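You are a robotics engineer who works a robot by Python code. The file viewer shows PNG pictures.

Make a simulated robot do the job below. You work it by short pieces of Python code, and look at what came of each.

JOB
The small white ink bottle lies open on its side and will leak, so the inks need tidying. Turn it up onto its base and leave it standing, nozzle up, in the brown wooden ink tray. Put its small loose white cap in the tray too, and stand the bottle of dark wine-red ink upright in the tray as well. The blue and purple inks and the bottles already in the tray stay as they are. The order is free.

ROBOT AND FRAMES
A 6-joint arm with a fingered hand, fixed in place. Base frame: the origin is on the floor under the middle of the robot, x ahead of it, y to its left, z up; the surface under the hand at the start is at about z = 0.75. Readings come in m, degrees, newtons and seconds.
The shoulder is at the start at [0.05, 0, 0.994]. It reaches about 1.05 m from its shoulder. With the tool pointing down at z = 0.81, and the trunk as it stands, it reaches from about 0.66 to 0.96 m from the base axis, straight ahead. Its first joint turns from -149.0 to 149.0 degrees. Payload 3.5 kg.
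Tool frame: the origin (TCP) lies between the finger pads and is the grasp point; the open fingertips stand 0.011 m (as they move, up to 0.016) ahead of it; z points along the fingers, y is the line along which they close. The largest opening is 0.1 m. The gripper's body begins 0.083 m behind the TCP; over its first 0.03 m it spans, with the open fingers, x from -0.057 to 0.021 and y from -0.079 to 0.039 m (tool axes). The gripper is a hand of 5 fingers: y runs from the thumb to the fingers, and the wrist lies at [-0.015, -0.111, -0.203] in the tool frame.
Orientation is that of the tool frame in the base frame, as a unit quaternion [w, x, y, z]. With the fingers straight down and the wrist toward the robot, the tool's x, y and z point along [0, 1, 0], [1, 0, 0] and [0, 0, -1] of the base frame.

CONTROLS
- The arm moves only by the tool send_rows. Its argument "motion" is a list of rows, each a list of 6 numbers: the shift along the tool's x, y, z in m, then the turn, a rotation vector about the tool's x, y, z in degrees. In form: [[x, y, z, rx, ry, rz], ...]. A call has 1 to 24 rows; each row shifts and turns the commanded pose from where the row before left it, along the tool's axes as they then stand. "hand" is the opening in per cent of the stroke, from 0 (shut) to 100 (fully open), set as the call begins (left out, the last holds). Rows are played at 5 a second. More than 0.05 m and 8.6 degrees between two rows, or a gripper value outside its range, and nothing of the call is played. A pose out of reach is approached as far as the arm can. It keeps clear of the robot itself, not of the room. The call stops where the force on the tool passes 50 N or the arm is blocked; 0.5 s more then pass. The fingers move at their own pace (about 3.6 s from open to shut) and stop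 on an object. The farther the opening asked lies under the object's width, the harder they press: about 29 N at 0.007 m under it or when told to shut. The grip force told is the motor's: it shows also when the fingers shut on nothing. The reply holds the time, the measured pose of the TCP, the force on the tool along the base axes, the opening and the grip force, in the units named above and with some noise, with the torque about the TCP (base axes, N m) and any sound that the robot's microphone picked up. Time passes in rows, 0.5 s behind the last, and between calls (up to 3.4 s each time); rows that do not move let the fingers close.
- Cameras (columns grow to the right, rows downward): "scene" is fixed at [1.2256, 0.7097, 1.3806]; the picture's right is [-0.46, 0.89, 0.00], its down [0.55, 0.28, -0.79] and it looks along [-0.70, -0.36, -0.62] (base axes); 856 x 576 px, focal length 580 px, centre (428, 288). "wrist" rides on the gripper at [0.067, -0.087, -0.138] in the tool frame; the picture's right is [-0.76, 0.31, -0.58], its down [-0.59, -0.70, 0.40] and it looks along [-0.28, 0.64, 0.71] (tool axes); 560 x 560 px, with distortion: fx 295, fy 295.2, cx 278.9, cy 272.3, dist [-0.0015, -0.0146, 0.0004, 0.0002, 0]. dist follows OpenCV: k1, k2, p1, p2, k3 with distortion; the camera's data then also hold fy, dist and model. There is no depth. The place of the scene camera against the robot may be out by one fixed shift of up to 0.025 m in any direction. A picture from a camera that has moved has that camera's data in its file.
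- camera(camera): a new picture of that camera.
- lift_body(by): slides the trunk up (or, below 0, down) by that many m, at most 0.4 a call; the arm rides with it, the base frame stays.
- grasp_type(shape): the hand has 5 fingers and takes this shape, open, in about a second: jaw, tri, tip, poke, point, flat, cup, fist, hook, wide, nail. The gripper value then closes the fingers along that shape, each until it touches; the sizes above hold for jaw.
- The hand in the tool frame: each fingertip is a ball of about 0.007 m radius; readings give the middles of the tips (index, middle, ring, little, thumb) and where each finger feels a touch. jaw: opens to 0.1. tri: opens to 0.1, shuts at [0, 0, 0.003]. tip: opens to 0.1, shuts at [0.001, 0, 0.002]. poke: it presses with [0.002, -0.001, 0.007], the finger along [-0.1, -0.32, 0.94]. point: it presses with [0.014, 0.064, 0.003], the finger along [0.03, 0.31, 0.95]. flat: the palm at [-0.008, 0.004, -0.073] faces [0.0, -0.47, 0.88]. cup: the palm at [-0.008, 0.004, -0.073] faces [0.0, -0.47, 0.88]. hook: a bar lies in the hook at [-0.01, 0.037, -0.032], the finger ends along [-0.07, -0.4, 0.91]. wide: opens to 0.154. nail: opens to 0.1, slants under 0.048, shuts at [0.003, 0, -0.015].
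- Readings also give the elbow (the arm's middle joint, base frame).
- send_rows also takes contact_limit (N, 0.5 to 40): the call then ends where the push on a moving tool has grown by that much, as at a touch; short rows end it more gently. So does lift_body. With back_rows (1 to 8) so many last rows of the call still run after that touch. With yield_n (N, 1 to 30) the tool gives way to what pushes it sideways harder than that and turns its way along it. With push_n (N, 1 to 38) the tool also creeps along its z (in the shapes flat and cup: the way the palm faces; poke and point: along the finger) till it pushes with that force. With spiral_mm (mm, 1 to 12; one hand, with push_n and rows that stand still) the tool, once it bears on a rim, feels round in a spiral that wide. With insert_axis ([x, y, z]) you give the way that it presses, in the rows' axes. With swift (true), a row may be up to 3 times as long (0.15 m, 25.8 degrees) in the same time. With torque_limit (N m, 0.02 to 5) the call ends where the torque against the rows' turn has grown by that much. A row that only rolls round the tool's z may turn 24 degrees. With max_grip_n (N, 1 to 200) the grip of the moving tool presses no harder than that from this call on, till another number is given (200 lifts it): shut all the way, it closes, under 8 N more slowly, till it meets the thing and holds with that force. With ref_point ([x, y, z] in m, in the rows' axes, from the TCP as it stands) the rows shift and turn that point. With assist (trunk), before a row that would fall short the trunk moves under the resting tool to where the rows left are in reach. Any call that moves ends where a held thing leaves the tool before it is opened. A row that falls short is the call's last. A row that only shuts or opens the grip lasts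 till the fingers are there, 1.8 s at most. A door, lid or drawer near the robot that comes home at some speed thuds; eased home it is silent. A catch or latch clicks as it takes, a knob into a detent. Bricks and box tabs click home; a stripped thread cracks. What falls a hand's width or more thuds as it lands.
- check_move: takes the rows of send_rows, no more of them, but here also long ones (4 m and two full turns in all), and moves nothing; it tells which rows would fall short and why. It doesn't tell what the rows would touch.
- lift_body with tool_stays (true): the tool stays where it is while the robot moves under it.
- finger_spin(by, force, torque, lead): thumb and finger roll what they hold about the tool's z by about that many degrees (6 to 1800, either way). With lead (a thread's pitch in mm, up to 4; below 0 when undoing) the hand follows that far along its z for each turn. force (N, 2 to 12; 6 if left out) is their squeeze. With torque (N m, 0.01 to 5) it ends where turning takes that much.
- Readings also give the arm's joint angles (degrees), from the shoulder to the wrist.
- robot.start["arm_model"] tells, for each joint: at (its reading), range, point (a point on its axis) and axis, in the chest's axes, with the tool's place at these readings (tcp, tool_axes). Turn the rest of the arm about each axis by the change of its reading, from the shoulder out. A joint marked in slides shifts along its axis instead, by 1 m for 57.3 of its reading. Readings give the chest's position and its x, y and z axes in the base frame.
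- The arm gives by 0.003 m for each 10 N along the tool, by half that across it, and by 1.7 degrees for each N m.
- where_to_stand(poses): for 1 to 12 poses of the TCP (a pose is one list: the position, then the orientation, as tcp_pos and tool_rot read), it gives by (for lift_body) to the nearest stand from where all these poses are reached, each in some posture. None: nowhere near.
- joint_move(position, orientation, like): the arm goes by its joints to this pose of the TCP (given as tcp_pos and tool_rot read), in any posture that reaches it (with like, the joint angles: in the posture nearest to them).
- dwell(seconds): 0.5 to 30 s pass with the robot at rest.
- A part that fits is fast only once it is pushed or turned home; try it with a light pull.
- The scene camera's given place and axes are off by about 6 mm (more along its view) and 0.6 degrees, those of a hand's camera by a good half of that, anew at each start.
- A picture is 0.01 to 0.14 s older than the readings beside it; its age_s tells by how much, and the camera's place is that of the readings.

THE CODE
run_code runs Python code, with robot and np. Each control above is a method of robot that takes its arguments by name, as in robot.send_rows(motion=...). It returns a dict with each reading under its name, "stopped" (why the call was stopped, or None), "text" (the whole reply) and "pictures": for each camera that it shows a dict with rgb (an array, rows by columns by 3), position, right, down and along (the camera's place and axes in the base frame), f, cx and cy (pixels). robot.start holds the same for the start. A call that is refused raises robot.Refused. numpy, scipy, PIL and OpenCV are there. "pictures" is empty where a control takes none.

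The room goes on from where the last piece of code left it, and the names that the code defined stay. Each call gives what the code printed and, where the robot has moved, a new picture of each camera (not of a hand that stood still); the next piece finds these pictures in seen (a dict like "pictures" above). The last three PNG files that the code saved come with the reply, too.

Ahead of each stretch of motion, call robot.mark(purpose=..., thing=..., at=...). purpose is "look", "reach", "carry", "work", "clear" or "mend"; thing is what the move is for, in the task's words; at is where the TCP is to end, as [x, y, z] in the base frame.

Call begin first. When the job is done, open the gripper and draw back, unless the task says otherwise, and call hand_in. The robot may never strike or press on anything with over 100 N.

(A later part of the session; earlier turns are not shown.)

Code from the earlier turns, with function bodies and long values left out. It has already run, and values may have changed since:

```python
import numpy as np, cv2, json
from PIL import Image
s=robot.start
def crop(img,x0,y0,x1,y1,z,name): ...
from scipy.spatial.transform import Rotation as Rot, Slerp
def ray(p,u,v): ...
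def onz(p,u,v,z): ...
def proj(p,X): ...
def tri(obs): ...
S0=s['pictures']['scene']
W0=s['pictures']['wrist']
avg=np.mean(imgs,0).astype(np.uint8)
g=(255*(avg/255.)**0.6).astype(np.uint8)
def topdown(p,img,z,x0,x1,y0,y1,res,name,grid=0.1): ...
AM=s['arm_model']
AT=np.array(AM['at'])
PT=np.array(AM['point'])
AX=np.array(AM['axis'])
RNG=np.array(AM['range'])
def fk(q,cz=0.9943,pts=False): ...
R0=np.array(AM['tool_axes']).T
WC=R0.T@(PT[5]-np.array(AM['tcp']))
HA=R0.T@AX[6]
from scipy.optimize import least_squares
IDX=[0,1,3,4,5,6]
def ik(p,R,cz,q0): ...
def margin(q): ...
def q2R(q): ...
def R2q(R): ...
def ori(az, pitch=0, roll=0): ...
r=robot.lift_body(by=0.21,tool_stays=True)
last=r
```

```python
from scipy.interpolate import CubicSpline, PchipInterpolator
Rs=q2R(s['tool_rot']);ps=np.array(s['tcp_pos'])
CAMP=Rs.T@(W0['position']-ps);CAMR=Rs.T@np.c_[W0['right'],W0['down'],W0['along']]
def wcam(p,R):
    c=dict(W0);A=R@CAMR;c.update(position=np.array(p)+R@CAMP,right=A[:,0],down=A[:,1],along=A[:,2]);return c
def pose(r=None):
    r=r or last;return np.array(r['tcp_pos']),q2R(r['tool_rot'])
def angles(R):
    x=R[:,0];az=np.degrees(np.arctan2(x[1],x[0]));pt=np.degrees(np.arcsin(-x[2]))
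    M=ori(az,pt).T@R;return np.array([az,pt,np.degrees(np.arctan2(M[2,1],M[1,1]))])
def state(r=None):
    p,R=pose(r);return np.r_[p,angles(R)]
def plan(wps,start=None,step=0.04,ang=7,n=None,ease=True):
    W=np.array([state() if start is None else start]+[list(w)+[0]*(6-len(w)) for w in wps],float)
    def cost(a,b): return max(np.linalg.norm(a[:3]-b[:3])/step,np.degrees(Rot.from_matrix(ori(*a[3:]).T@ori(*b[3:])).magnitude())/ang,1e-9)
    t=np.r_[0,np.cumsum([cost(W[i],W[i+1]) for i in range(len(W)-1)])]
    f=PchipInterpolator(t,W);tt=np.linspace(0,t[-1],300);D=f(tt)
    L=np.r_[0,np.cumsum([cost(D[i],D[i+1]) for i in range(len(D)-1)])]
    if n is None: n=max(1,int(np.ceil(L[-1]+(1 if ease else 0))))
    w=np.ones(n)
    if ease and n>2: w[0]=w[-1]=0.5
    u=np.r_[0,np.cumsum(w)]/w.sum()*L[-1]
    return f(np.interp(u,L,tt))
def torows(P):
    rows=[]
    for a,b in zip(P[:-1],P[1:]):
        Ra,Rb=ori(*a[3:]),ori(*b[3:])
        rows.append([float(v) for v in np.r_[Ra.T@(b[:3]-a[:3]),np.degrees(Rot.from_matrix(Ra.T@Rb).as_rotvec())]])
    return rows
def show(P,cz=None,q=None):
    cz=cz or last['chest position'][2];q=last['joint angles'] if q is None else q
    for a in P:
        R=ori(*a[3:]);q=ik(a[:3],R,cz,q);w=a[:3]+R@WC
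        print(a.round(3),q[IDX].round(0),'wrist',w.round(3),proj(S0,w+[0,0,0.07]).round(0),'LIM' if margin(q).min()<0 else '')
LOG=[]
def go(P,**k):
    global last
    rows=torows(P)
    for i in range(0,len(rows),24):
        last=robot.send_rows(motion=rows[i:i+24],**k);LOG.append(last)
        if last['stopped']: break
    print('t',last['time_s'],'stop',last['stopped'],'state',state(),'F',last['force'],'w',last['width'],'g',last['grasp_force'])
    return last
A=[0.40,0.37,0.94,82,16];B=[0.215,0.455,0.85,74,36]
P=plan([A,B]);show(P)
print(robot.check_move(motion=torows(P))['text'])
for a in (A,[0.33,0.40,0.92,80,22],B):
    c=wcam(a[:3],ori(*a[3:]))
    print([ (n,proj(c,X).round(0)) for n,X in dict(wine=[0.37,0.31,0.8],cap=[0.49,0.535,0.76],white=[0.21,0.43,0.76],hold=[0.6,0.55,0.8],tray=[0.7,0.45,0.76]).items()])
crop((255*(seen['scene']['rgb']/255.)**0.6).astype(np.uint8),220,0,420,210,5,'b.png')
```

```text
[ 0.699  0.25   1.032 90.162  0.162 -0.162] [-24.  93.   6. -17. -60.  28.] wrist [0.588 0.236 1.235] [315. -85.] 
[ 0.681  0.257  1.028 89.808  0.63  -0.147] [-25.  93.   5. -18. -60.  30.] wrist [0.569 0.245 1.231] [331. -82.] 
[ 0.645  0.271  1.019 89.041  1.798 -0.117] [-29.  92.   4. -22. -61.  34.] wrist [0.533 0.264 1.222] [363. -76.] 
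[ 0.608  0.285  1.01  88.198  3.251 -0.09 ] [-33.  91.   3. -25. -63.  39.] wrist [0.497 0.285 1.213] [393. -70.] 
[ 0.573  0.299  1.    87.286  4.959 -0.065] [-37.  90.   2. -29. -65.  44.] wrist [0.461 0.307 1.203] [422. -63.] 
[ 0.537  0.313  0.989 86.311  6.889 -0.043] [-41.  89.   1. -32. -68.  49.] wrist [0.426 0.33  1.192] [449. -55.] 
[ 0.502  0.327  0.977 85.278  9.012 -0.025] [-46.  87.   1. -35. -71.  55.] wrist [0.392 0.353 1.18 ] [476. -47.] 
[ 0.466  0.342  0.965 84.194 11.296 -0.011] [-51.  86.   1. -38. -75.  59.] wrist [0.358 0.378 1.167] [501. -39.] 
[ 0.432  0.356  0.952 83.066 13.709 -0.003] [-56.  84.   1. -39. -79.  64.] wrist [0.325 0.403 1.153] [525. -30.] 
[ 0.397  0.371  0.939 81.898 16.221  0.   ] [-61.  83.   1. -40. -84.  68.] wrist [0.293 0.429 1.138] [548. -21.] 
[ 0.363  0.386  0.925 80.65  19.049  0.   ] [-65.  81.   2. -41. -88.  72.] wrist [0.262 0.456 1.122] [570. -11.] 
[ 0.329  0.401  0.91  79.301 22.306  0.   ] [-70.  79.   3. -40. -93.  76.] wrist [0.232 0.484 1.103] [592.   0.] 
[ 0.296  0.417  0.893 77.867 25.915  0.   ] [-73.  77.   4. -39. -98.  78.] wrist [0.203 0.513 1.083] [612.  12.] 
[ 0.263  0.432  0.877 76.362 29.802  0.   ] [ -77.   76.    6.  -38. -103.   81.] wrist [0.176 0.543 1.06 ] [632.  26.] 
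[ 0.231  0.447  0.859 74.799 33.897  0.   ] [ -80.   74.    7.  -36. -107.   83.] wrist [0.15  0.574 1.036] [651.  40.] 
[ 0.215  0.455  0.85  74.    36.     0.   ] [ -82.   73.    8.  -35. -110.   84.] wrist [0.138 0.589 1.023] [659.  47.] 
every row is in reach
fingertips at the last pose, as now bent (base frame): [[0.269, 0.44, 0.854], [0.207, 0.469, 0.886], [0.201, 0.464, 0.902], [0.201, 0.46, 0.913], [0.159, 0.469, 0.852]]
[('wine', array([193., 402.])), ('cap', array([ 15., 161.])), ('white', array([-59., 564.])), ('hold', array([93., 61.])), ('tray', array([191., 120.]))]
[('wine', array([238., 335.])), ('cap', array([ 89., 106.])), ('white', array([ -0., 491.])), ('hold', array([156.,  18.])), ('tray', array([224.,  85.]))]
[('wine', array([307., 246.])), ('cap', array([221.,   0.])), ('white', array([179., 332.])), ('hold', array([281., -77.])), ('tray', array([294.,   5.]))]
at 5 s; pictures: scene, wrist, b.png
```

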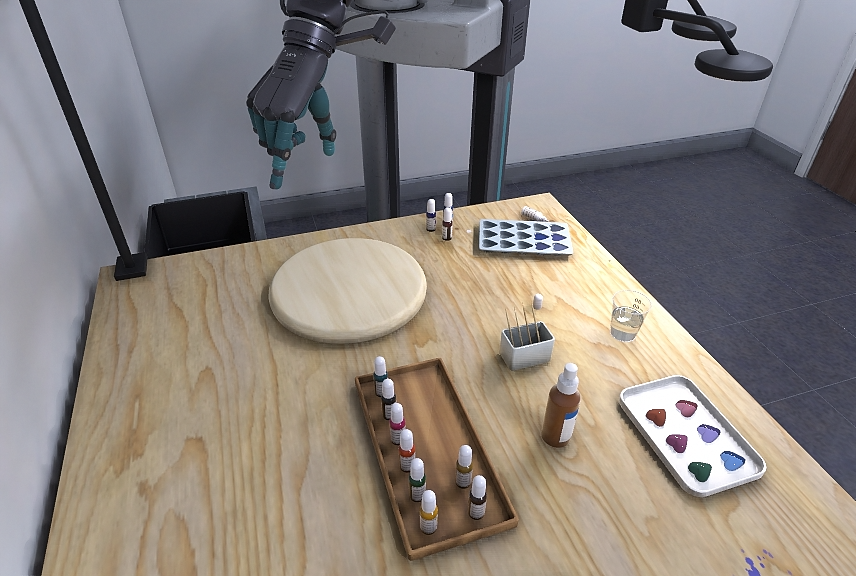

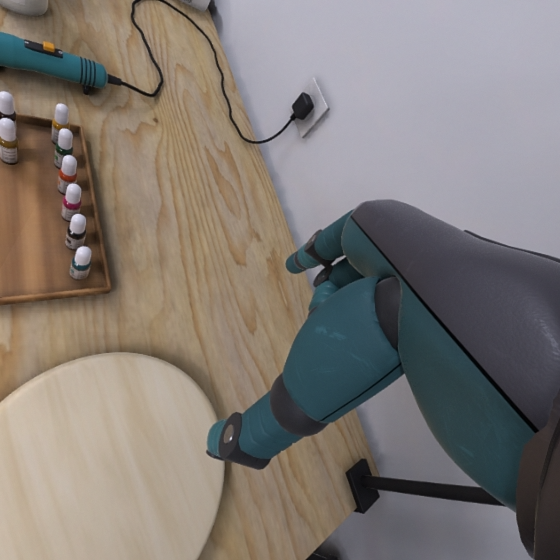

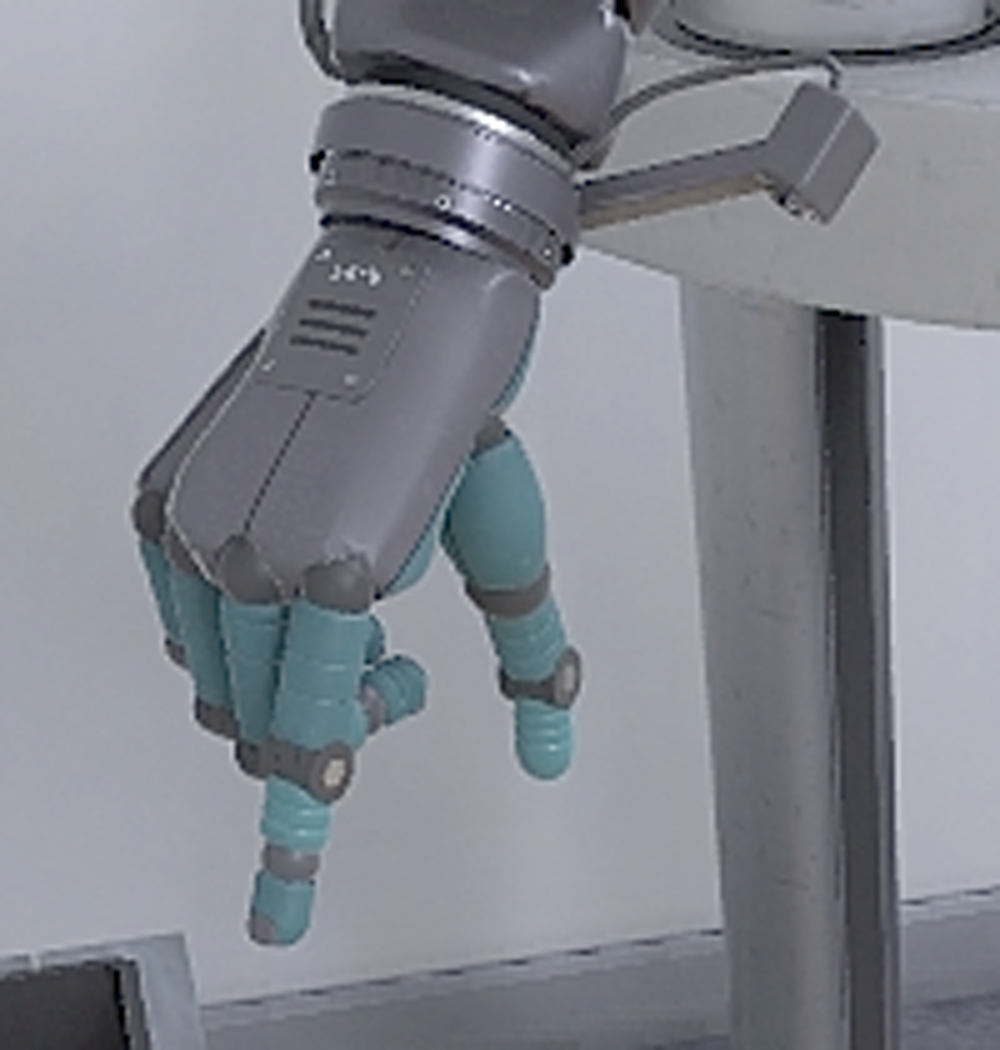

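```python
A=[0.335,0.405,0.872,80,22]
P=plan([[0.55,0.315,0.935,86,7],A]);show(P)
print(robot.check_move(motion=torows(P))['text'])
robot.mark(purpose='reach',thing='small white ink bottle',at=[0.21,0.43,0.765])
r=go(P,hand=45);print(r['text'])
```

```text
[ 0.699  0.25   1.032 90.162  0.162 -0.162] [-24.  93.   6. -17. -60.  28.] wrist [0.588 0.236 1.235] [315. -85.] 
[ 0.685  0.257  1.02  89.762  0.662 -0.138] [-25.  92.   6. -18. -59.  30.] wrist [0.573 0.245 1.223] [330. -74.] 
[ 0.656  0.27   0.997 88.945  1.816 -0.092] [-28.  90.   5. -22. -59.  35.] wrist [0.544 0.263 1.2  ] [358. -54.] 
[ 0.625  0.283  0.976 88.101  3.164 -0.05 ] [-31.  88.   4. -25. -59.  40.] wrist [0.514 0.283 1.179] [386. -37.] 
[ 0.594  0.296  0.957 87.225  4.694 -0.018] [-35.  85.   3. -29. -60.  45.] wrist [0.483 0.303 1.16 ] [412. -23.] 
[ 0.561  0.31   0.94  86.315  6.392 -0.001] [-39.  84.   2. -33. -62.  51.] wrist [0.451 0.325 1.143] [438. -12.] 
[ 0.528  0.325  0.926 85.375  8.261  0.   ] [-44.  82.   2. -36. -65.  56.] wrist [0.418 0.348 1.129] [463.  -3.] 
[ 0.493  0.339  0.913 84.424 10.347  0.   ] [-48.  80.   2. -38. -68.  61.] wrist [0.385 0.371 1.115] [487.   5.] 
[ 0.459  0.353  0.901 83.462 12.637  0.   ] [-53.  79.   2. -40. -72.  65.] wrist [0.352 0.396 1.102] [511.  11.] 
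[ 0.424  0.368  0.89  82.487 15.115  0.   ] [-58.  77.   2. -41. -77.  70.] wrist [0.319 0.421 1.09 ] [533.  17.] 
[ 0.389  0.383  0.881 81.501 17.761  0.   ] [-62.  76.   2. -41. -81.  73.] wrist [0.286 0.446 1.079] [556.  22.] 
[ 0.353  0.398  0.875 80.503 20.555  0.   ] [-67.  76.   3. -41. -87.  76.] wrist [0.253 0.472 1.07 ] [577.  25.] 
[ 0.335  0.405  0.872 80.    22.     0.   ] [-69.  75.   3. -40. -89.  77.] wrist [0.236 0.486 1.066] [588.  26.] 
every row is in reach
fingertips at the last pose, as now bent (base frame): [[0.39, 0.396, 0.875], [0.324, 0.41, 0.91], [0.318, 0.4, 0.923], [0.318, 0.395, 0.933], [0.278, 0.413, 0.873]]
t 8.0 stop None state [ 0.3361  0.4048  0.8753 79.7572 22.1939  0.0586] F [-0.1, 0.3, -0.1] w 0.0452 g 0.0
time_s: 8.0
tcp_pos: [0.3361, 0.4048, 0.8753]
tool_rot: [0.123, 0.753, 0.629, -0.148]
force: [-0.1, 0.3, -0.1]
ft_torque: [-0.01, 0.03, -0.01]
width: 0.0452
grasp_force: 0.0
shape: tip
fingertips: [[0.0001, 0.0289, 0.0038], [-0.0076, -0.0111, -0.0323], [-0.024, -0.0178, -0.0408], [-0.0345, -0.0159, -0.0479], [0.0001, -0.0294, 0.0028]]
joint angles: [-68.6, 75.8, 0.0, 3.3, -40.2, -89.5, 76.8]
elbow: [0.204, 0.3913, 1.0942]
joints allow a turn about the tool's z of: [40.0, -30.0]
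trunk travel left (down, up): [-0.699, 0.011]
chest position: [-0.0014, 0.0011, 1.2022]
chest axes: [[1.0, 0.0, 0.0014], [0.0, 1.0, -0.0017], [-0.0014, 0.0017, 1.0]]
at 8 s; pictures: scene, wrist
```

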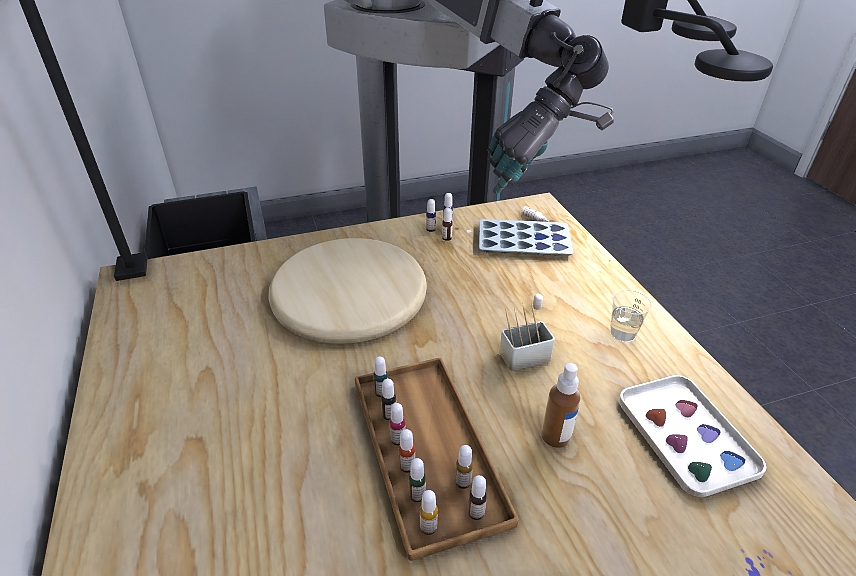

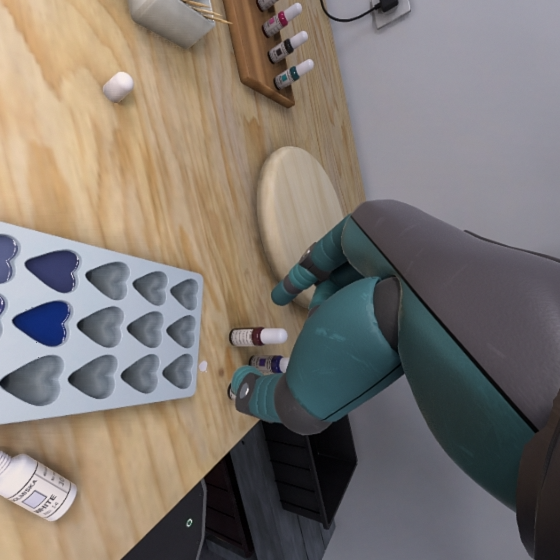

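```python
def snap(cam,n=6):
    rs=[robot.camera(camera=cam) for i in range(n)]
    ps=[r['pictures'][cam] for r in rs]
    p=dict(ps[-1]);p['rgb']=np.mean([q['rgb'].astype(float) for q in ps],0).round().astype(np.uint8)
    for k in('position','right','down','along'): p[k]=np.mean([q[k] for q in ps],0)
    snap.r=rs[-1]
    return p
W1=snap('wrist');S1=snap('scene');S0['rgb']=avg
print(snap.r['text']);print(W1['position'],seen['wrist']['position'],wcam(*pose())['position'])
crop(W1['rgb'],60,0,340,140,5,'a.png')
crop(W1['rgb'],0,260,300,540,4,'b.png')
topdown(W1,W1['rgb'],0.75,0.1,0.85,0.15,0.7,0.0006,'c.png',0.05)
```

```text
taken
[0.2704 0.5334 0.9781] [0.2704 0.5334 0.9781] [0.2698 0.5316 0.978 ]
at 8 s; pictures: a.png, b.png, c.png
```

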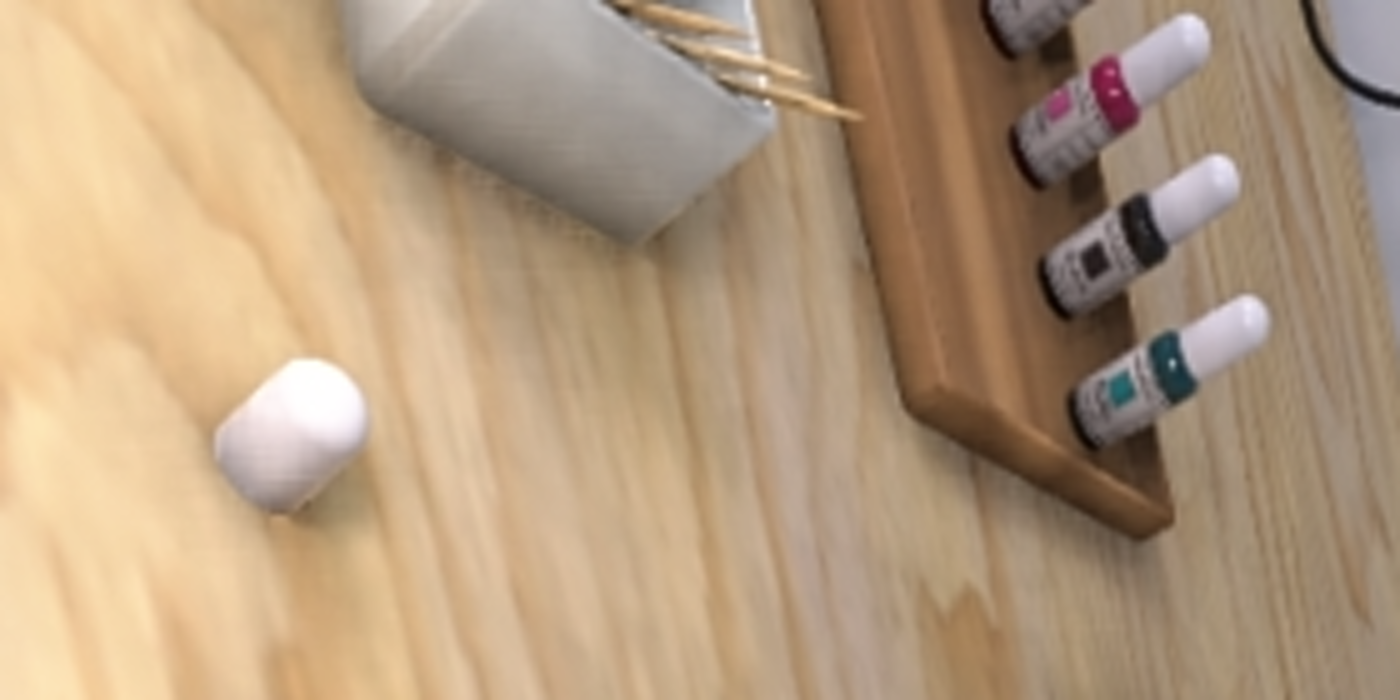

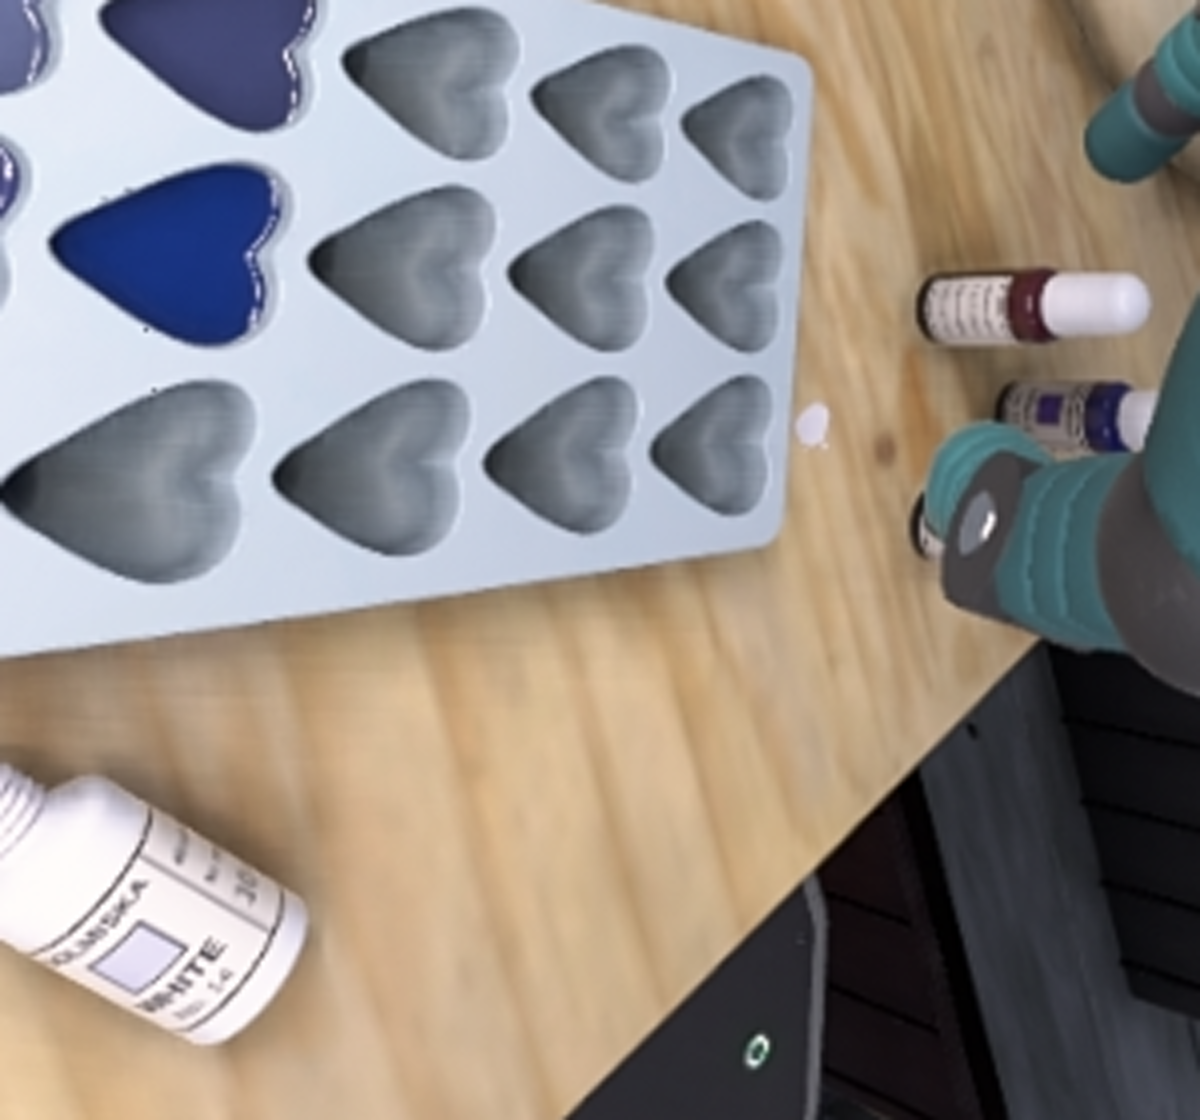

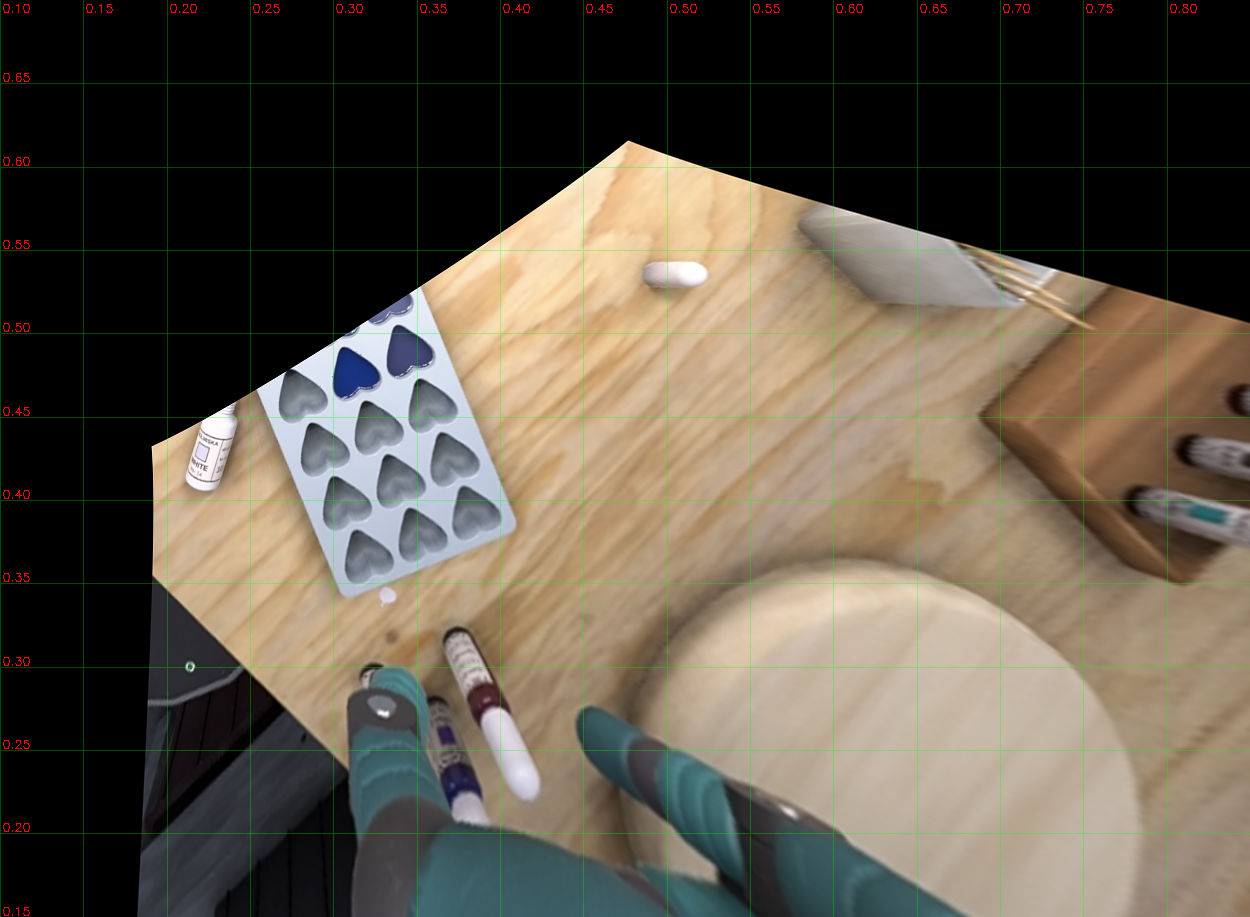

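```python
B=[0.233,0.452,0.805,73,43]
P=plan([[0.275,0.433,0.838,76,34],B]);show(P)
print(robot.check_move(motion=torows(P))['text'])
robot.mark(purpose='reach',thing='small white ink bottle',at=[0.23,0.44,0.762])
r=go(P,hand=40);print(r['text'])
```

```text
[ 0.336  0.405  0.875 79.757 22.194  0.059] [-69.  76.   3. -40. -90.  77.] wrist [0.238 0.486 1.069] [588.  25.] 
[ 0.322  0.411  0.868 78.975 24.707  0.039] [-71.  75.   4. -40. -93.  78.] wrist [0.227 0.502 1.059] [599.  31.] 
[ 0.296  0.423  0.852 77.353 29.819  0.009] [-74.  73.   6. -39. -98.  79.] wrist [0.207 0.534 1.035] [619.  46.] 
[ 0.27   0.435  0.834 75.662 35.034  0.   ] [ -76.   72.    8.  -38. -104.   80.] wrist [0.188 0.564 1.009] [636.  62.] 
[ 0.245  0.447  0.815 73.903 40.328  0.   ] [ -78.   70.    9.  -36. -109.   81.] wrist [0.171 0.593 0.98 ] [652.  79.] 
[ 0.233  0.452  0.805 73.    43.     0.   ] [ -79.   69.   10.  -35. -111.   81.] wrist [0.164 0.606 0.964] [659.  89.] 
every row is in reach
fingertips at the last pose, as now bent (base frame): [[0.259, 0.441, 0.803], [0.226, 0.47, 0.835], [0.219, 0.466, 0.852], [0.219, 0.463, 0.864], [0.203, 0.458, 0.804]]
t 9.4 stop None state [ 0.2315  0.4499  0.8064 72.8639 42.4899 -0.2913] F [0.2, 0.0, 0.6] w 0.0417 g 0.0
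time_s: 9.4
tcp_pos: [0.2315, 0.4499, 0.8064]
tool_rot: [0.217, 0.749, 0.554, -0.29]
force: [0.2, 0.0, 0.6]
ft_torque: [0.01, 0.01, 0.0]
width: 0.0417
grasp_force: 0.0
shape: tip
fingertips: [[0.0003, 0.0268, 0.0047], [-0.0081, -0.0122, -0.0323], [-0.024, -0.0178, -0.0408], [-0.0334, -0.016, -0.0495], [0.001, -0.0282, 0.0034]]
joint angles: [-79.2, 69.0, 0.0, 10.1, -35.2, -110.6, 81.6]
elbow: [0.147, 0.5104, 1.0034]
joints allow a turn about the tool's z of: [0.0, -140.0]
trunk travel left (down, up): [-0.699, 0.011]
chest position: [-0.0016, 0.0014, 1.2022]
chest axes: [[1.0, 0.0, 0.0016], [0.0, 1.0, -0.002], [-0.0016, 0.002, 1.0]]
at 10 s; pictures: scene, wrist
```

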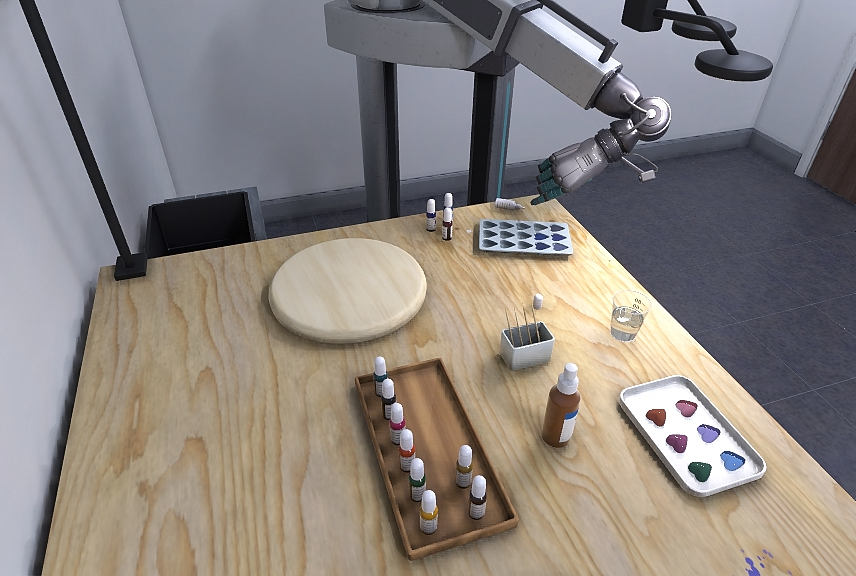

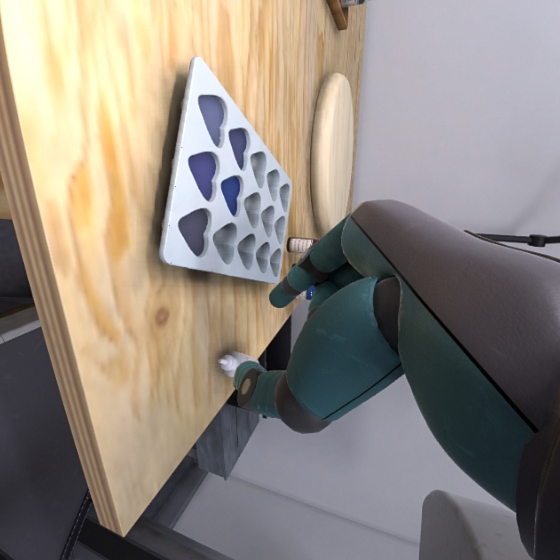

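```python
W2=snap('wrist');S2=snap('scene')
print(W2['position'],wcam(*pose())['position'],LOG[-1]['pictures'].keys())
ims=[S1['rgb'],LOG[-1]['pictures']['scene']['rgb'],seen['scene']['rgb'],S2['rgb']] if 'scene' in LOG[-1]['pictures'] else [S1['rgb'],seen['scene']['rgb'],S2['rgb'],S2['rgb']]
cs=[cv2.resize(np.ascontiguousarray(i[180:235,480:560]),None,fx=8,fy=8,interpolation=cv2.INTER_CUBIC) for i in ims]
Image.fromarray(np.vstack([np.hstack(cs[:2]),np.hstack(cs[2:])])).save('a.png')
crop(W2['rgb'],140,220,340,420,6,'b.png')
topdown(W2,W2['rgb'],0.75,0.08,0.48,0.25,0.6,0.0004,'c.png',0.05)
```

```text
[0.1914 0.6117 0.8631] [0.1884 0.611  0.8631] dict_keys([])
at 10 s; pictures: a.png, b.png, c.png
```

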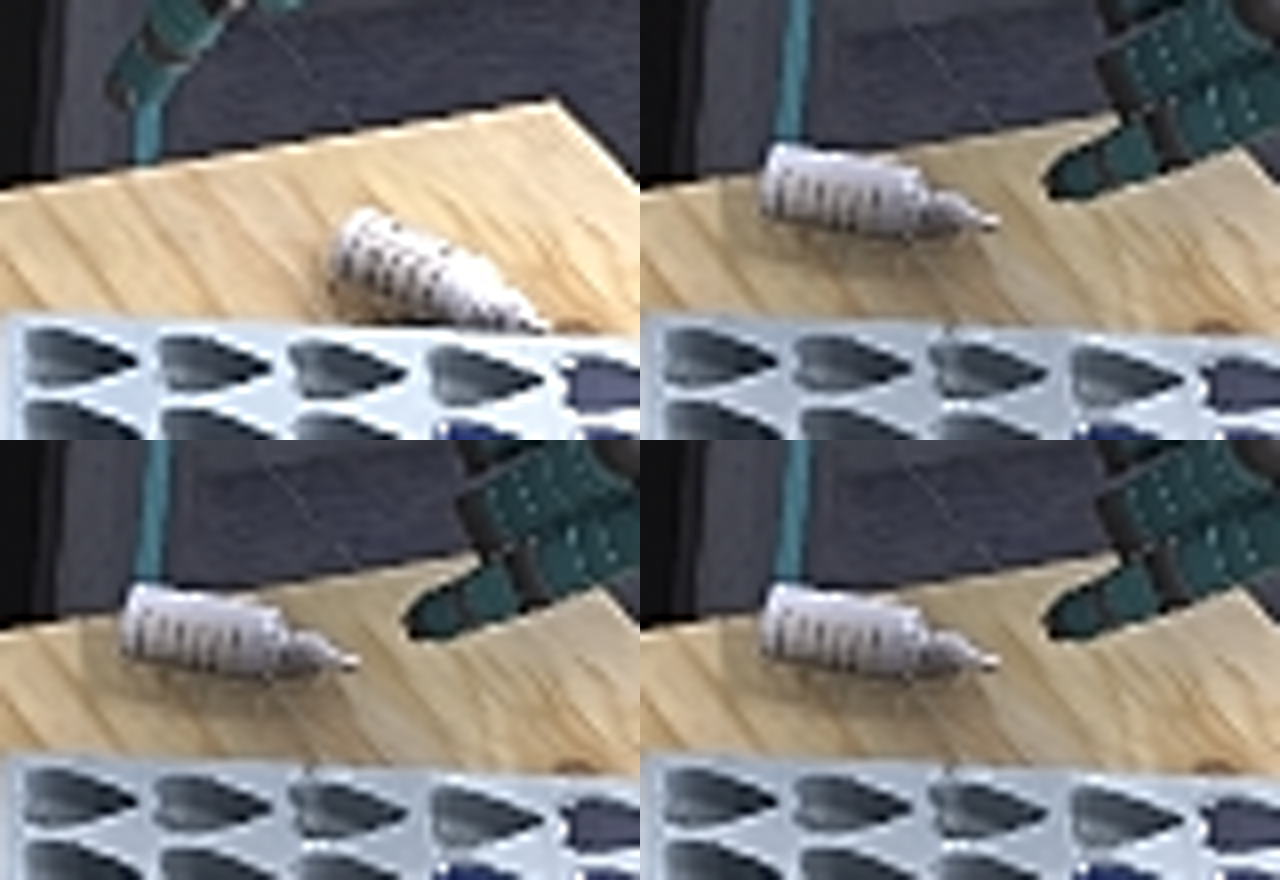

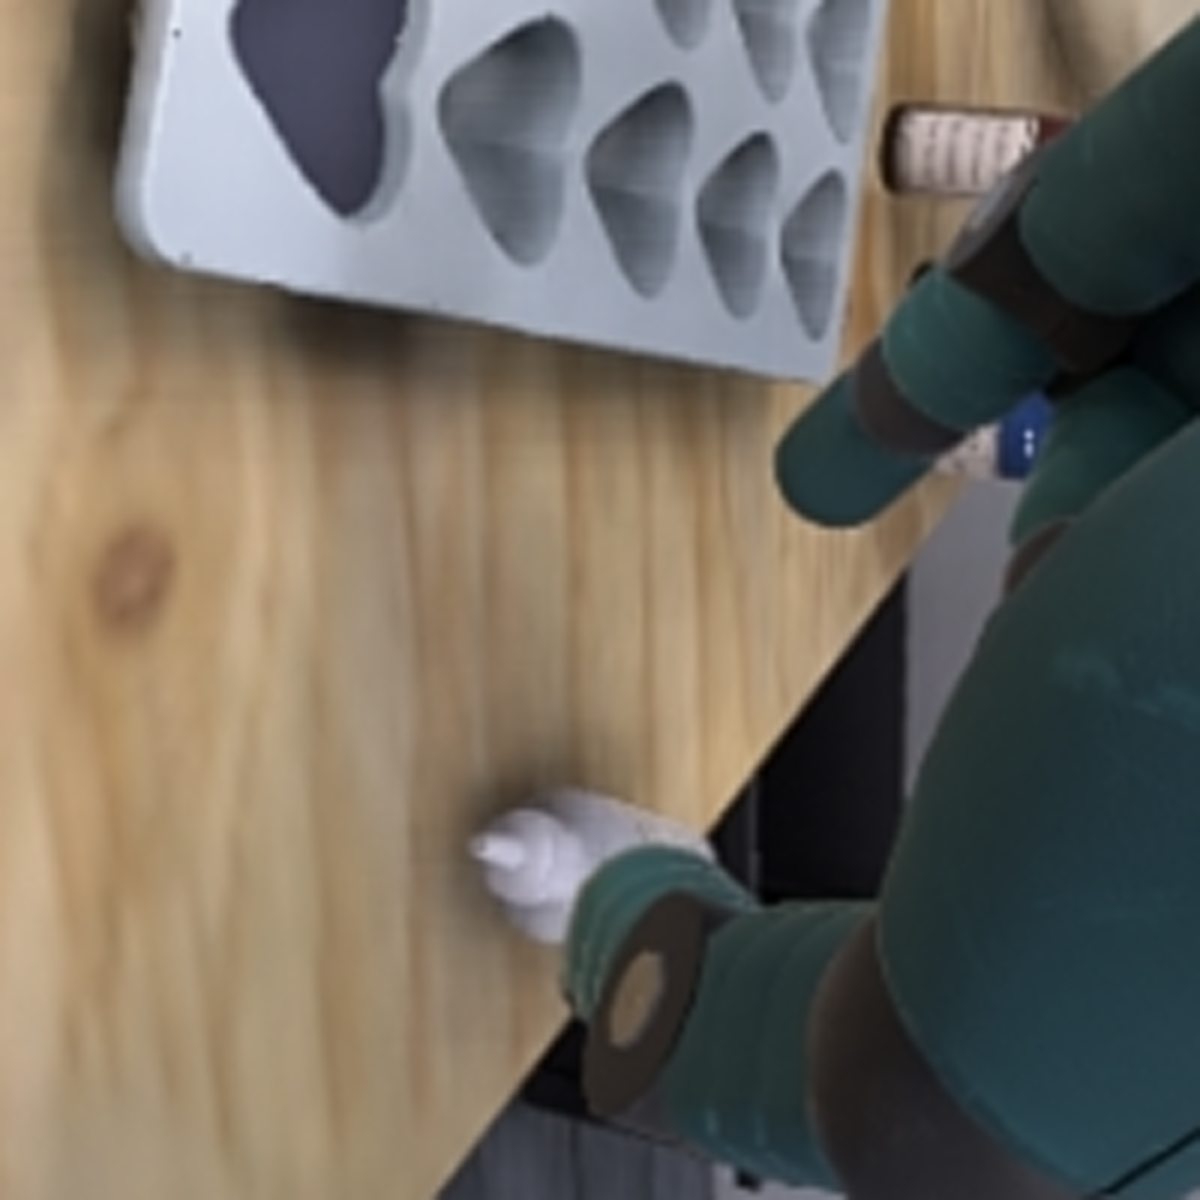

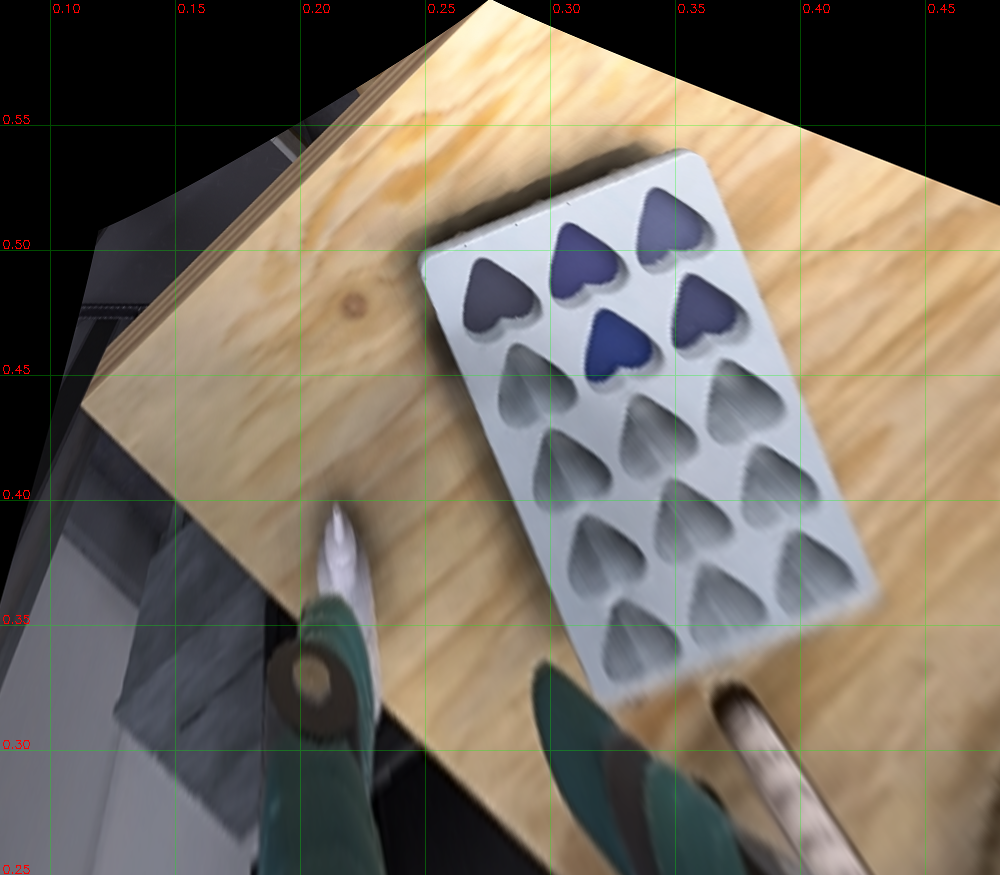

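```python
CAM=dict(S=S0,W0=W0,W1=W1,W2=W2)
def c_(o,z): return lambda u,v:(o[0]+u/z,o[1]+v/z)
sT=c_((340,340),4);sA=c_((410,180),7);w0=c_((0,80),4);w1a=c_((60,0),5);w1b=c_((0,260),4);w2=c_((140,220),6)
OBS={
'teal':dict(S=sT(160,87),W0=w0(337,697),W1=w1a(1243,322)),
'black':dict(S=sT(193,176),W0=w0(315,569),W1=w1a(1212,182)),
'pink':dict(S=sT(227,275),W0=w0(296,448),W1=w1a(1182,42)),
'orange':dict(S=sT(265,381),W0=w0(279,333)),
'green':dict(S=sT(308,498),W0=w0(262,226)),
'yellow':dict(S=sT(355,627),W0=w0(247,125)),
'gold':dict(S=sT(502,445),W0=w0(27,187)),
'brown':dict(S=sT(557,568),W0=w0(22,80)),
'wine':dict(S=(448.1,211.6),W1=w1b(1118,302)),
'cap':dict(S=(538.5,298),W1=w1a(320,408)),
'T_drop':dict(S=(468.9,231.3),W1=w1b(813,422)),
'T_knot':dict(S=(456.6,228.6),W1=w1b(885,448)),
'T_knot2':dict(S=(551.6,221.1),W2=w2(135,578)),
'T_corner':dict(S=(549.5,192.5),W2=(122,537)),
'T_winebase':dict(S=(447.1,237.8),W1=w1b(940,309),W2=w2(897,149)),
'trNR':dict(S=sT(68,152),W0=w0(434,835),W1=w1a(1168,515)),
'trNL':dict(S=sT(398,76),W1=w1a(938,385)),
'trFR':dict(S=sT(282,848),W0=w0(325,190)),
'holdNR':dict(S=(480+137/6,270+363/6),W1=w1a(775,122)),
'nozzle':dict(S=(480+360/8,180+223/8),W2=w2(480,847)),
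}
hs=[[(612,315),(729,322),(847,326),(968,332)],[(616,380),(735,386),(855,391),(975,398)],[(618,445),(740,452),(863,459),(988,464)]]
hw=[[(651,453),(484,465),(272,478),(-3,495)],[(666,283),(507,274),(308,262),(49,243)],[(681,125),(530,97),(342,63),(99,12)]]
h2=[(781,243),(697,210),(586,165),(440,105)]
for i in range(3):
    for j in range(4):
        OBS['M%d%d'%(i,j)]=dict(S=sA(*hs[i][j]),W1=w1b(*hw[i][j]))
        if i==0: OBS['M%d%d'%(i,j)]['W2']=w2(*h2[j])
TIPS=[([0.0003,0.0268,0.0047],w2(836,466)),([0.0001,0.0289,0.0038],w1b(1126,142)),([0.0009,0.055,0.0],(294.5,265))]
def tcp_of(c):
    A=np.c_[c['right'],c['down'],c['along']];R=A@CAMR.T;return c['position']-R@CAMP,R
def corr(c,x):
    c=dict(c);A=np.c_[c['right'],c['down'],c['along']]
    c['position']=c['position']+A@x[:3];A=A@Rot.from_rotvec(x[3:6]).as_matrix()
    c['right'],c['down'],c['along']=A.T;return c
def BA(extra=None):
    global XS,XW,ZT,PTS,CC
    names=list(OBS);wn=[k for k in CAM if k!='S']
    X0=[tri([(CAM[k],*v) for k,v in OBS[n].items()])[0] for n in names]
    n0=13+6*len(wn)
    def cams(x):
        C={'S':corr(S0,x[:6])}
        for i,k in enumerate(wn): C[k]=corr(corr(CAM[k],x[6:12]),x[13+6*i:19+6*i])
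        return C
    def f(x):
        C=cams(x);r=[]
        for i,n in enumerate(names):
            X=x[n0+3*i:n0+3*i+3]
            for k,v in OBS[n].items(): r+=list((proj(C[k],X)-v)/(0.5 if k=='S' else 0.8))
            if n.startswith('T_'): r.append((X[2]-x[12])/0.0003)
        c=corr(wcam(np.zeros(3),np.eye(3)),x[6:12])
        for X,v in TIPS: r+=list((proj(c,X)-v)/1.5)
        r+=list(x[:3]/0.016)+list(x[3:6]/0.008)+list(x[6:9]/0.003)+list(x[9:12]/0.005)+[(x[12]-0.75)/0.004]
        for i in range(len(wn)): r+=list(x[13+6*i:16+6*i]/0.001)+list(x[16+6*i:19+6*i]/0.002)
        if extra: r+=extra(x,C)
        return np.array(r)
    o=least_squares(f,np.r_[np.zeros(12),0.75,np.zeros(6*len(wn)),np.ravel(X0)],loss='soft_l1',f_scale=2)
    x=o.x;XS,XW,ZT=x[:6],x[6:12],x[12];CC=cams(x)
    PTS={n:x[n0+3*i:n0+3*i+3] for i,n in enumerate(names)}
    print('XS',XS,'XW',XW,'ZT',ZT,'rms',np.sqrt(np.mean(o.fun**2)));print(x[13:n0].reshape(-1,6))
BA()
for n in PTS: print(n,PTS[n],[(k,(proj(CC[k],PTS[n])-v).round(1)) for k,v in OBS[n].items()])
c=corr(wcam(np.zeros(3),np.eye(3)),XW)
for X,v in TIPS: print(proj(c,X)-v,proj(wcam(np.zeros(3),np.eye(3)),X)-v)
print(tcp_of(W2)[0],angles(tcp_of(W2)[1]),tcp_of(W1)[0],angles(tcp_of(W1)[1]))
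for u,v in ((128,180),(280,208),(360,223)): print(onz(CC['S'],480+u/8,180+v/8,ZT+0.0098))
```

```text
XS [-0.0086  0.0058 -0.0009 -0.0058  0.0068 -0.0024] XW [ 0.0024 -0.0021  0.0014 -0.0003 -0.0007 -0.0023] ZT 0.7503451011652132 rms 0.27199051828208604
[[-0.0001 -0.0003 -0.0001  0.0002 -0.0001  0.0004]
 [-0.0002 -0.0002 -0.     -0.0003  0.      0.0003]
 [ 0.      0.0004  0.0003 -0.0001 -0.0005 -0.001 ]]
teal [0.7757 0.4018 0.8152] [('S', array([-0.2,  0. ])), ('W0', array([-0.3, -0.1])), ('W1', array([0. , 0.1]))]
black [0.8048 0.4316 0.8152] [('S', array([-0.1,  0. ])), ('W0', array([-0.3, -0.1])), ('W1', array([0.2, 0.2]))]
pink [0.8348 0.4612 0.8151] [('S', array([0., 0.])), ('W0', array([-0. , -0.1])), ('W1', array([0.1, 0.2]))]
orange [0.8646 0.4908 0.8157] [('S', array([ 0., -0.])), ('W0', array([0., 0.]))]
green [0.8941 0.5208 0.8158] [('S', array([ 0., -0.])), ('W0', array([0.1, 0. ]))]
yellow [0.9239 0.5508 0.8161] [('S', array([ 0.1, -0. ])), ('W0', array([0.2, 0. ]))]
gold [0.8531 0.562  0.8159] [('S', array([ 0.1, -0. ])), ('W0', array([0.1, 0. ]))]
brown [0.8828 0.5916 0.8161] [('S', array([ 0., -0.])), ('W0', array([0., 0.]))]
wine [0.3777 0.3131 0.8103] [('S', array([-0. , -0.1])), ('W1', array([-0.1, -0. ]))]
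cap [0.495  0.5345 0.7706] [('S', array([-0.1, -0. ])), ('W1', array([-0.1, -0.1]))]
T_drop [0.3357 0.3406 0.7503] [('S', array([0.1, 0.1])), ('W1', array([0.1, 0. ]))]
T_knot [0.3382 0.3152 0.7503] [('S', array([0.1, 0.1])), ('W1', array([0.3, 0.1]))]
T_knot2 [0.2245 0.4744 0.7504] [('S', array([0.1, 0.3])), ('W2', array([0.2, 0.2]))]
T_corner [0.1134 0.4351 0.7503] [('S', array([0.4, 0.4])), ('W2', array([0.5, 0.2]))]
T_winebase [0.3775 0.3125 0.7504] [('S', array([-0.1,  0.3])), ('W1', array([-0.2, -0.1])), ('W2', array([-0.3,  0.3]))]
trNR [0.777  0.3628 0.7652] [('S', array([0.1, 0. ])), ('W0', array([0.3, 0.1])), ('W1', array([ 0. , -0.1]))]
trNL [0.6889 0.4494 0.764 ] [('S', array([0.2, 0.1])), ('W1', array([0.5, 0.3]))]
trFR [0.9642 0.5496 0.7671] [('S', array([-0.1,  0. ])), ('W0', array([-0.2, -0. ]))]
holdNR [0.6234 0.5192 0.7973] [('S', array([-0.3, -0.2])), ('W1', array([-0.5, -0.3]))]
nozzle [0.2149 0.4125 0.761 ] [('S', array([-0.1, -0.5])), ('W2', array([-0.3, -0.3]))]
M00 [0.3121 0.3899 0.7662] [('S', array([-0.,  0.])), ('W1', array([-0. ,  0.1])), ('W2', array([ 0.1, -0.1]))]
M01 [0.2997 0.4201 0.7662] [('S', array([ 0.1, -0.1])), ('W1', array([0.2, 0.1])), ('W2', array([-0.3, -0.2]))]
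M02 [0.2873 0.4505 0.7665] [('S', array([0.2, 0.1])), ('W1', array([0.2, 0.1])), ('W2', array([-0.1, -0.1]))]
M03 [0.2749 0.481  0.767 ] [('S', array([-0. , -0.2])), ('W1', array([ 0. , -0.2])), ('W2', array([-0.1,  0.1]))]
M10 [0.3422 0.4028 0.7664] [('S', array([-0.1, -0.1])), ('W1', array([-0.2, -0.1]))]
M11 [0.3298 0.4328 0.7662] [('S', array([-0.1, -0. ])), ('W1', array([-0.1, -0. ]))]
M12 [0.3174 0.4629 0.7664] [('S', array([-0., -0.])), ('W1', array([-0., -0.]))]
M13 [0.3053 0.4932 0.7662] [('S', array([0.1, 0.1])), ('W1', array([0.1, 0. ]))]
M20 [0.3719 0.4153 0.7668] [('S', array([-0.1, -0.1])), ('W1', array([-0.1, -0.1]))]
M21 [0.3598 0.4453 0.7666] [('S', array([-0.1, -0. ])), ('W1', array([-0.1, -0. ]))]
M22 [0.3475 0.4752 0.7664] [('S', array([-0.2, -0.1])), ('W1', array([-0.1, -0.1]))]
M23 [0.3356 0.506  0.7672] [('S', array([-0., -0.])), ('W1', array([-0., -0.]))]
[0.1752 0.2968] [ 3.6498 -3.081 ]
[ 0.0161 -0.2659] [ 3.4556 -3.6151]
[ 0.5335 -0.3418] [ 3.5711 -3.2871]
[0.2342 0.4506 0.8062] [73.1149 42.5834  0.0873] [0.3365 0.4065 0.8754] [79.8706 22.2796  0.217 ]
[0.2226 0.3517 0.7601]
[0.2176 0.392  0.7601]
[0.2151 0.4129 0.7601]
at 10 s; pictures: none, as the robot has not moved
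```

```python
def bottle_pts(base,axis,prof):
    axis=np.array(axis,float)/np.linalg.norm(axis);a=np.cross(axis,[0.3,0.5,0.8]);a/=np.linalg.norm(a);b=np.cross(axis,a)
    t=np.linspace(0,2*np.pi,40)
    return [np.array(base)+h*axis+r*(np.outer(np.cos(t),a)+np.outer(np.sin(t),b)) for h,r in prof]
WPROF=[(0,0.009),(0.038,0.009),(0.042,0.0055),(0.049,0.0055),(0.0615,0.001)]
def overlay(c,rings,box,z,name=None,col=(255,0,0),gam=1):
    x0,y0,x1,y1=box
    im=cv2.resize(np.ascontiguousarray(c['rgb'][y0:y1,x0:x1]),None,fx=z,fy=z,interpolation=cv2.INTER_CUBIC)
    im=(255*(im/255.)**gam).astype(np.uint8)
    for R in rings:
        uv=((proj(c,R)-[x0,y0])*z).astype(np.int32);cv2.polylines(im,[np.ascontiguousarray(uv.reshape(-1,1,2))],False,col,1,cv2.LINE_AA)
    if name: Image.fromarray(im).save(name)
    return im
ax=np.array([np.cos(np.radians(97)),np.sin(np.radians(97)),0]);wb=np.array([0.2218,0.3515,0.7595])
overlay(dict(CC['S'],rgb=S2['rgb']),bottle_pts(wb,ax,WPROF),(488,190,535,218),24,'a.png')
overlay(CC['W2'],bottle_pts(wb,ax,WPROF),(205,335,285,395),12,'b.png')
overlay(CC['W1'],bottle_pts([0.3777,0.313,0.7503],[0,0,1],[(0,0.009),(0.038,0.009),(0.042,0.0072),(0.06,0.0065),(0.0665,0.001)]),(215,315,305,385),12,'c.png')
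G=wb+0.027*ax;print(G)
for th in (45,50,55,60):
    R=ori(97,th);q=ik(G,R,1.2022,last['joint angles']);print(th,q.round(1),'wrist',G+R@WC,'cam',G+R@CAMP)
def uv_(p): return np.array([(p[0]+p[1]),(-p[0]+p[1])])/np.sqrt(2)
def xy_(u,v): return np.array([u-v,u+v])/np.sqrt(2)
for n in ('teal','black','pink','orange','gold','brown','trNR','trNL','trFR','holdNR','cap','wine'): print(n,uv_(PTS[n]))
for n,(u,v) in dict(hNL=(366,312),hFL=(446,410),hFR=(205,473)).items():
    X=onz(CC['S'],480+u/6,270+v/6,0.7973);print(n,X,uv_(X))
print('pick',tri([(CC['S'],480+155/6,270+232/6),(CC['W1'],*w1a(865,118))]))
print('spray',onz(CC['S'],556,437,ZT),onz(CC['S'],571,367,0.87),onz(CC['S'],571,367,0.88))
print('purple',onz(CC['S'],415+228/14,185+245/14,0.8103),'blue',onz(CC['S'],415+470/14,185+160/14,0.8103))
```

```text
[0.2185 0.3783 0.7595]
45 [-85.2  59.9   0.    5.6 -45.  -95.2  73.2] wrist [0.0919 0.4967 0.9136] cam [0.1137 0.5104 0.8103]
50 [-85.5  59.5   0.    6.5 -46.1 -98.9  70.5] wrist [0.0903 0.5095 0.9014] cam [0.1132 0.5143 0.7976]
55 [ -85.8   59.     0.     7.5  -47.3 -102.4   67.7] wrist [0.0889 0.5213 0.8881] cam [0.1129 0.517  0.7845]
60 [ -86.    58.3    0.     8.4  -48.7 -105.8   64.9] wrist [0.0876 0.5318 0.8739] cam [0.1127 0.5186 0.7713]
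teal [ 0.8326 -0.2643]
black [ 0.8743 -0.2639]
pink [ 0.9164 -0.2642]
orange [ 0.9584 -0.2643]
gold [ 1.0006 -0.2059]
brown [ 1.0426 -0.2059]
trNR [ 0.8059 -0.2929]
trNL [ 0.805  -0.1694]
trFR [ 1.0704 -0.2932]
holdNR [ 0.8079 -0.0737]
cap [0.728 0.028]
wine [ 0.4885 -0.0457]
hNL [0.5797 0.5636 0.7973] [ 0.8085 -0.0114]
hFL [0.6047 0.5921 0.7973] [ 0.8463 -0.009 ]
hFR [0.6518 0.548  0.7973] [ 0.8484 -0.0734]
pick (array([0.6043, 0.5128, 0.8233]), [0.0019, 0.0019])
spray [0.734  0.6417 0.7503] [0.7225 0.6389 0.87  ] [0.7326 0.6402 0.88  ]
purple [0.3625 0.2702 0.8103] blue [0.3261 0.2896 0.8103]
at 10 s; pictures: a.png, b.png, c.png
```

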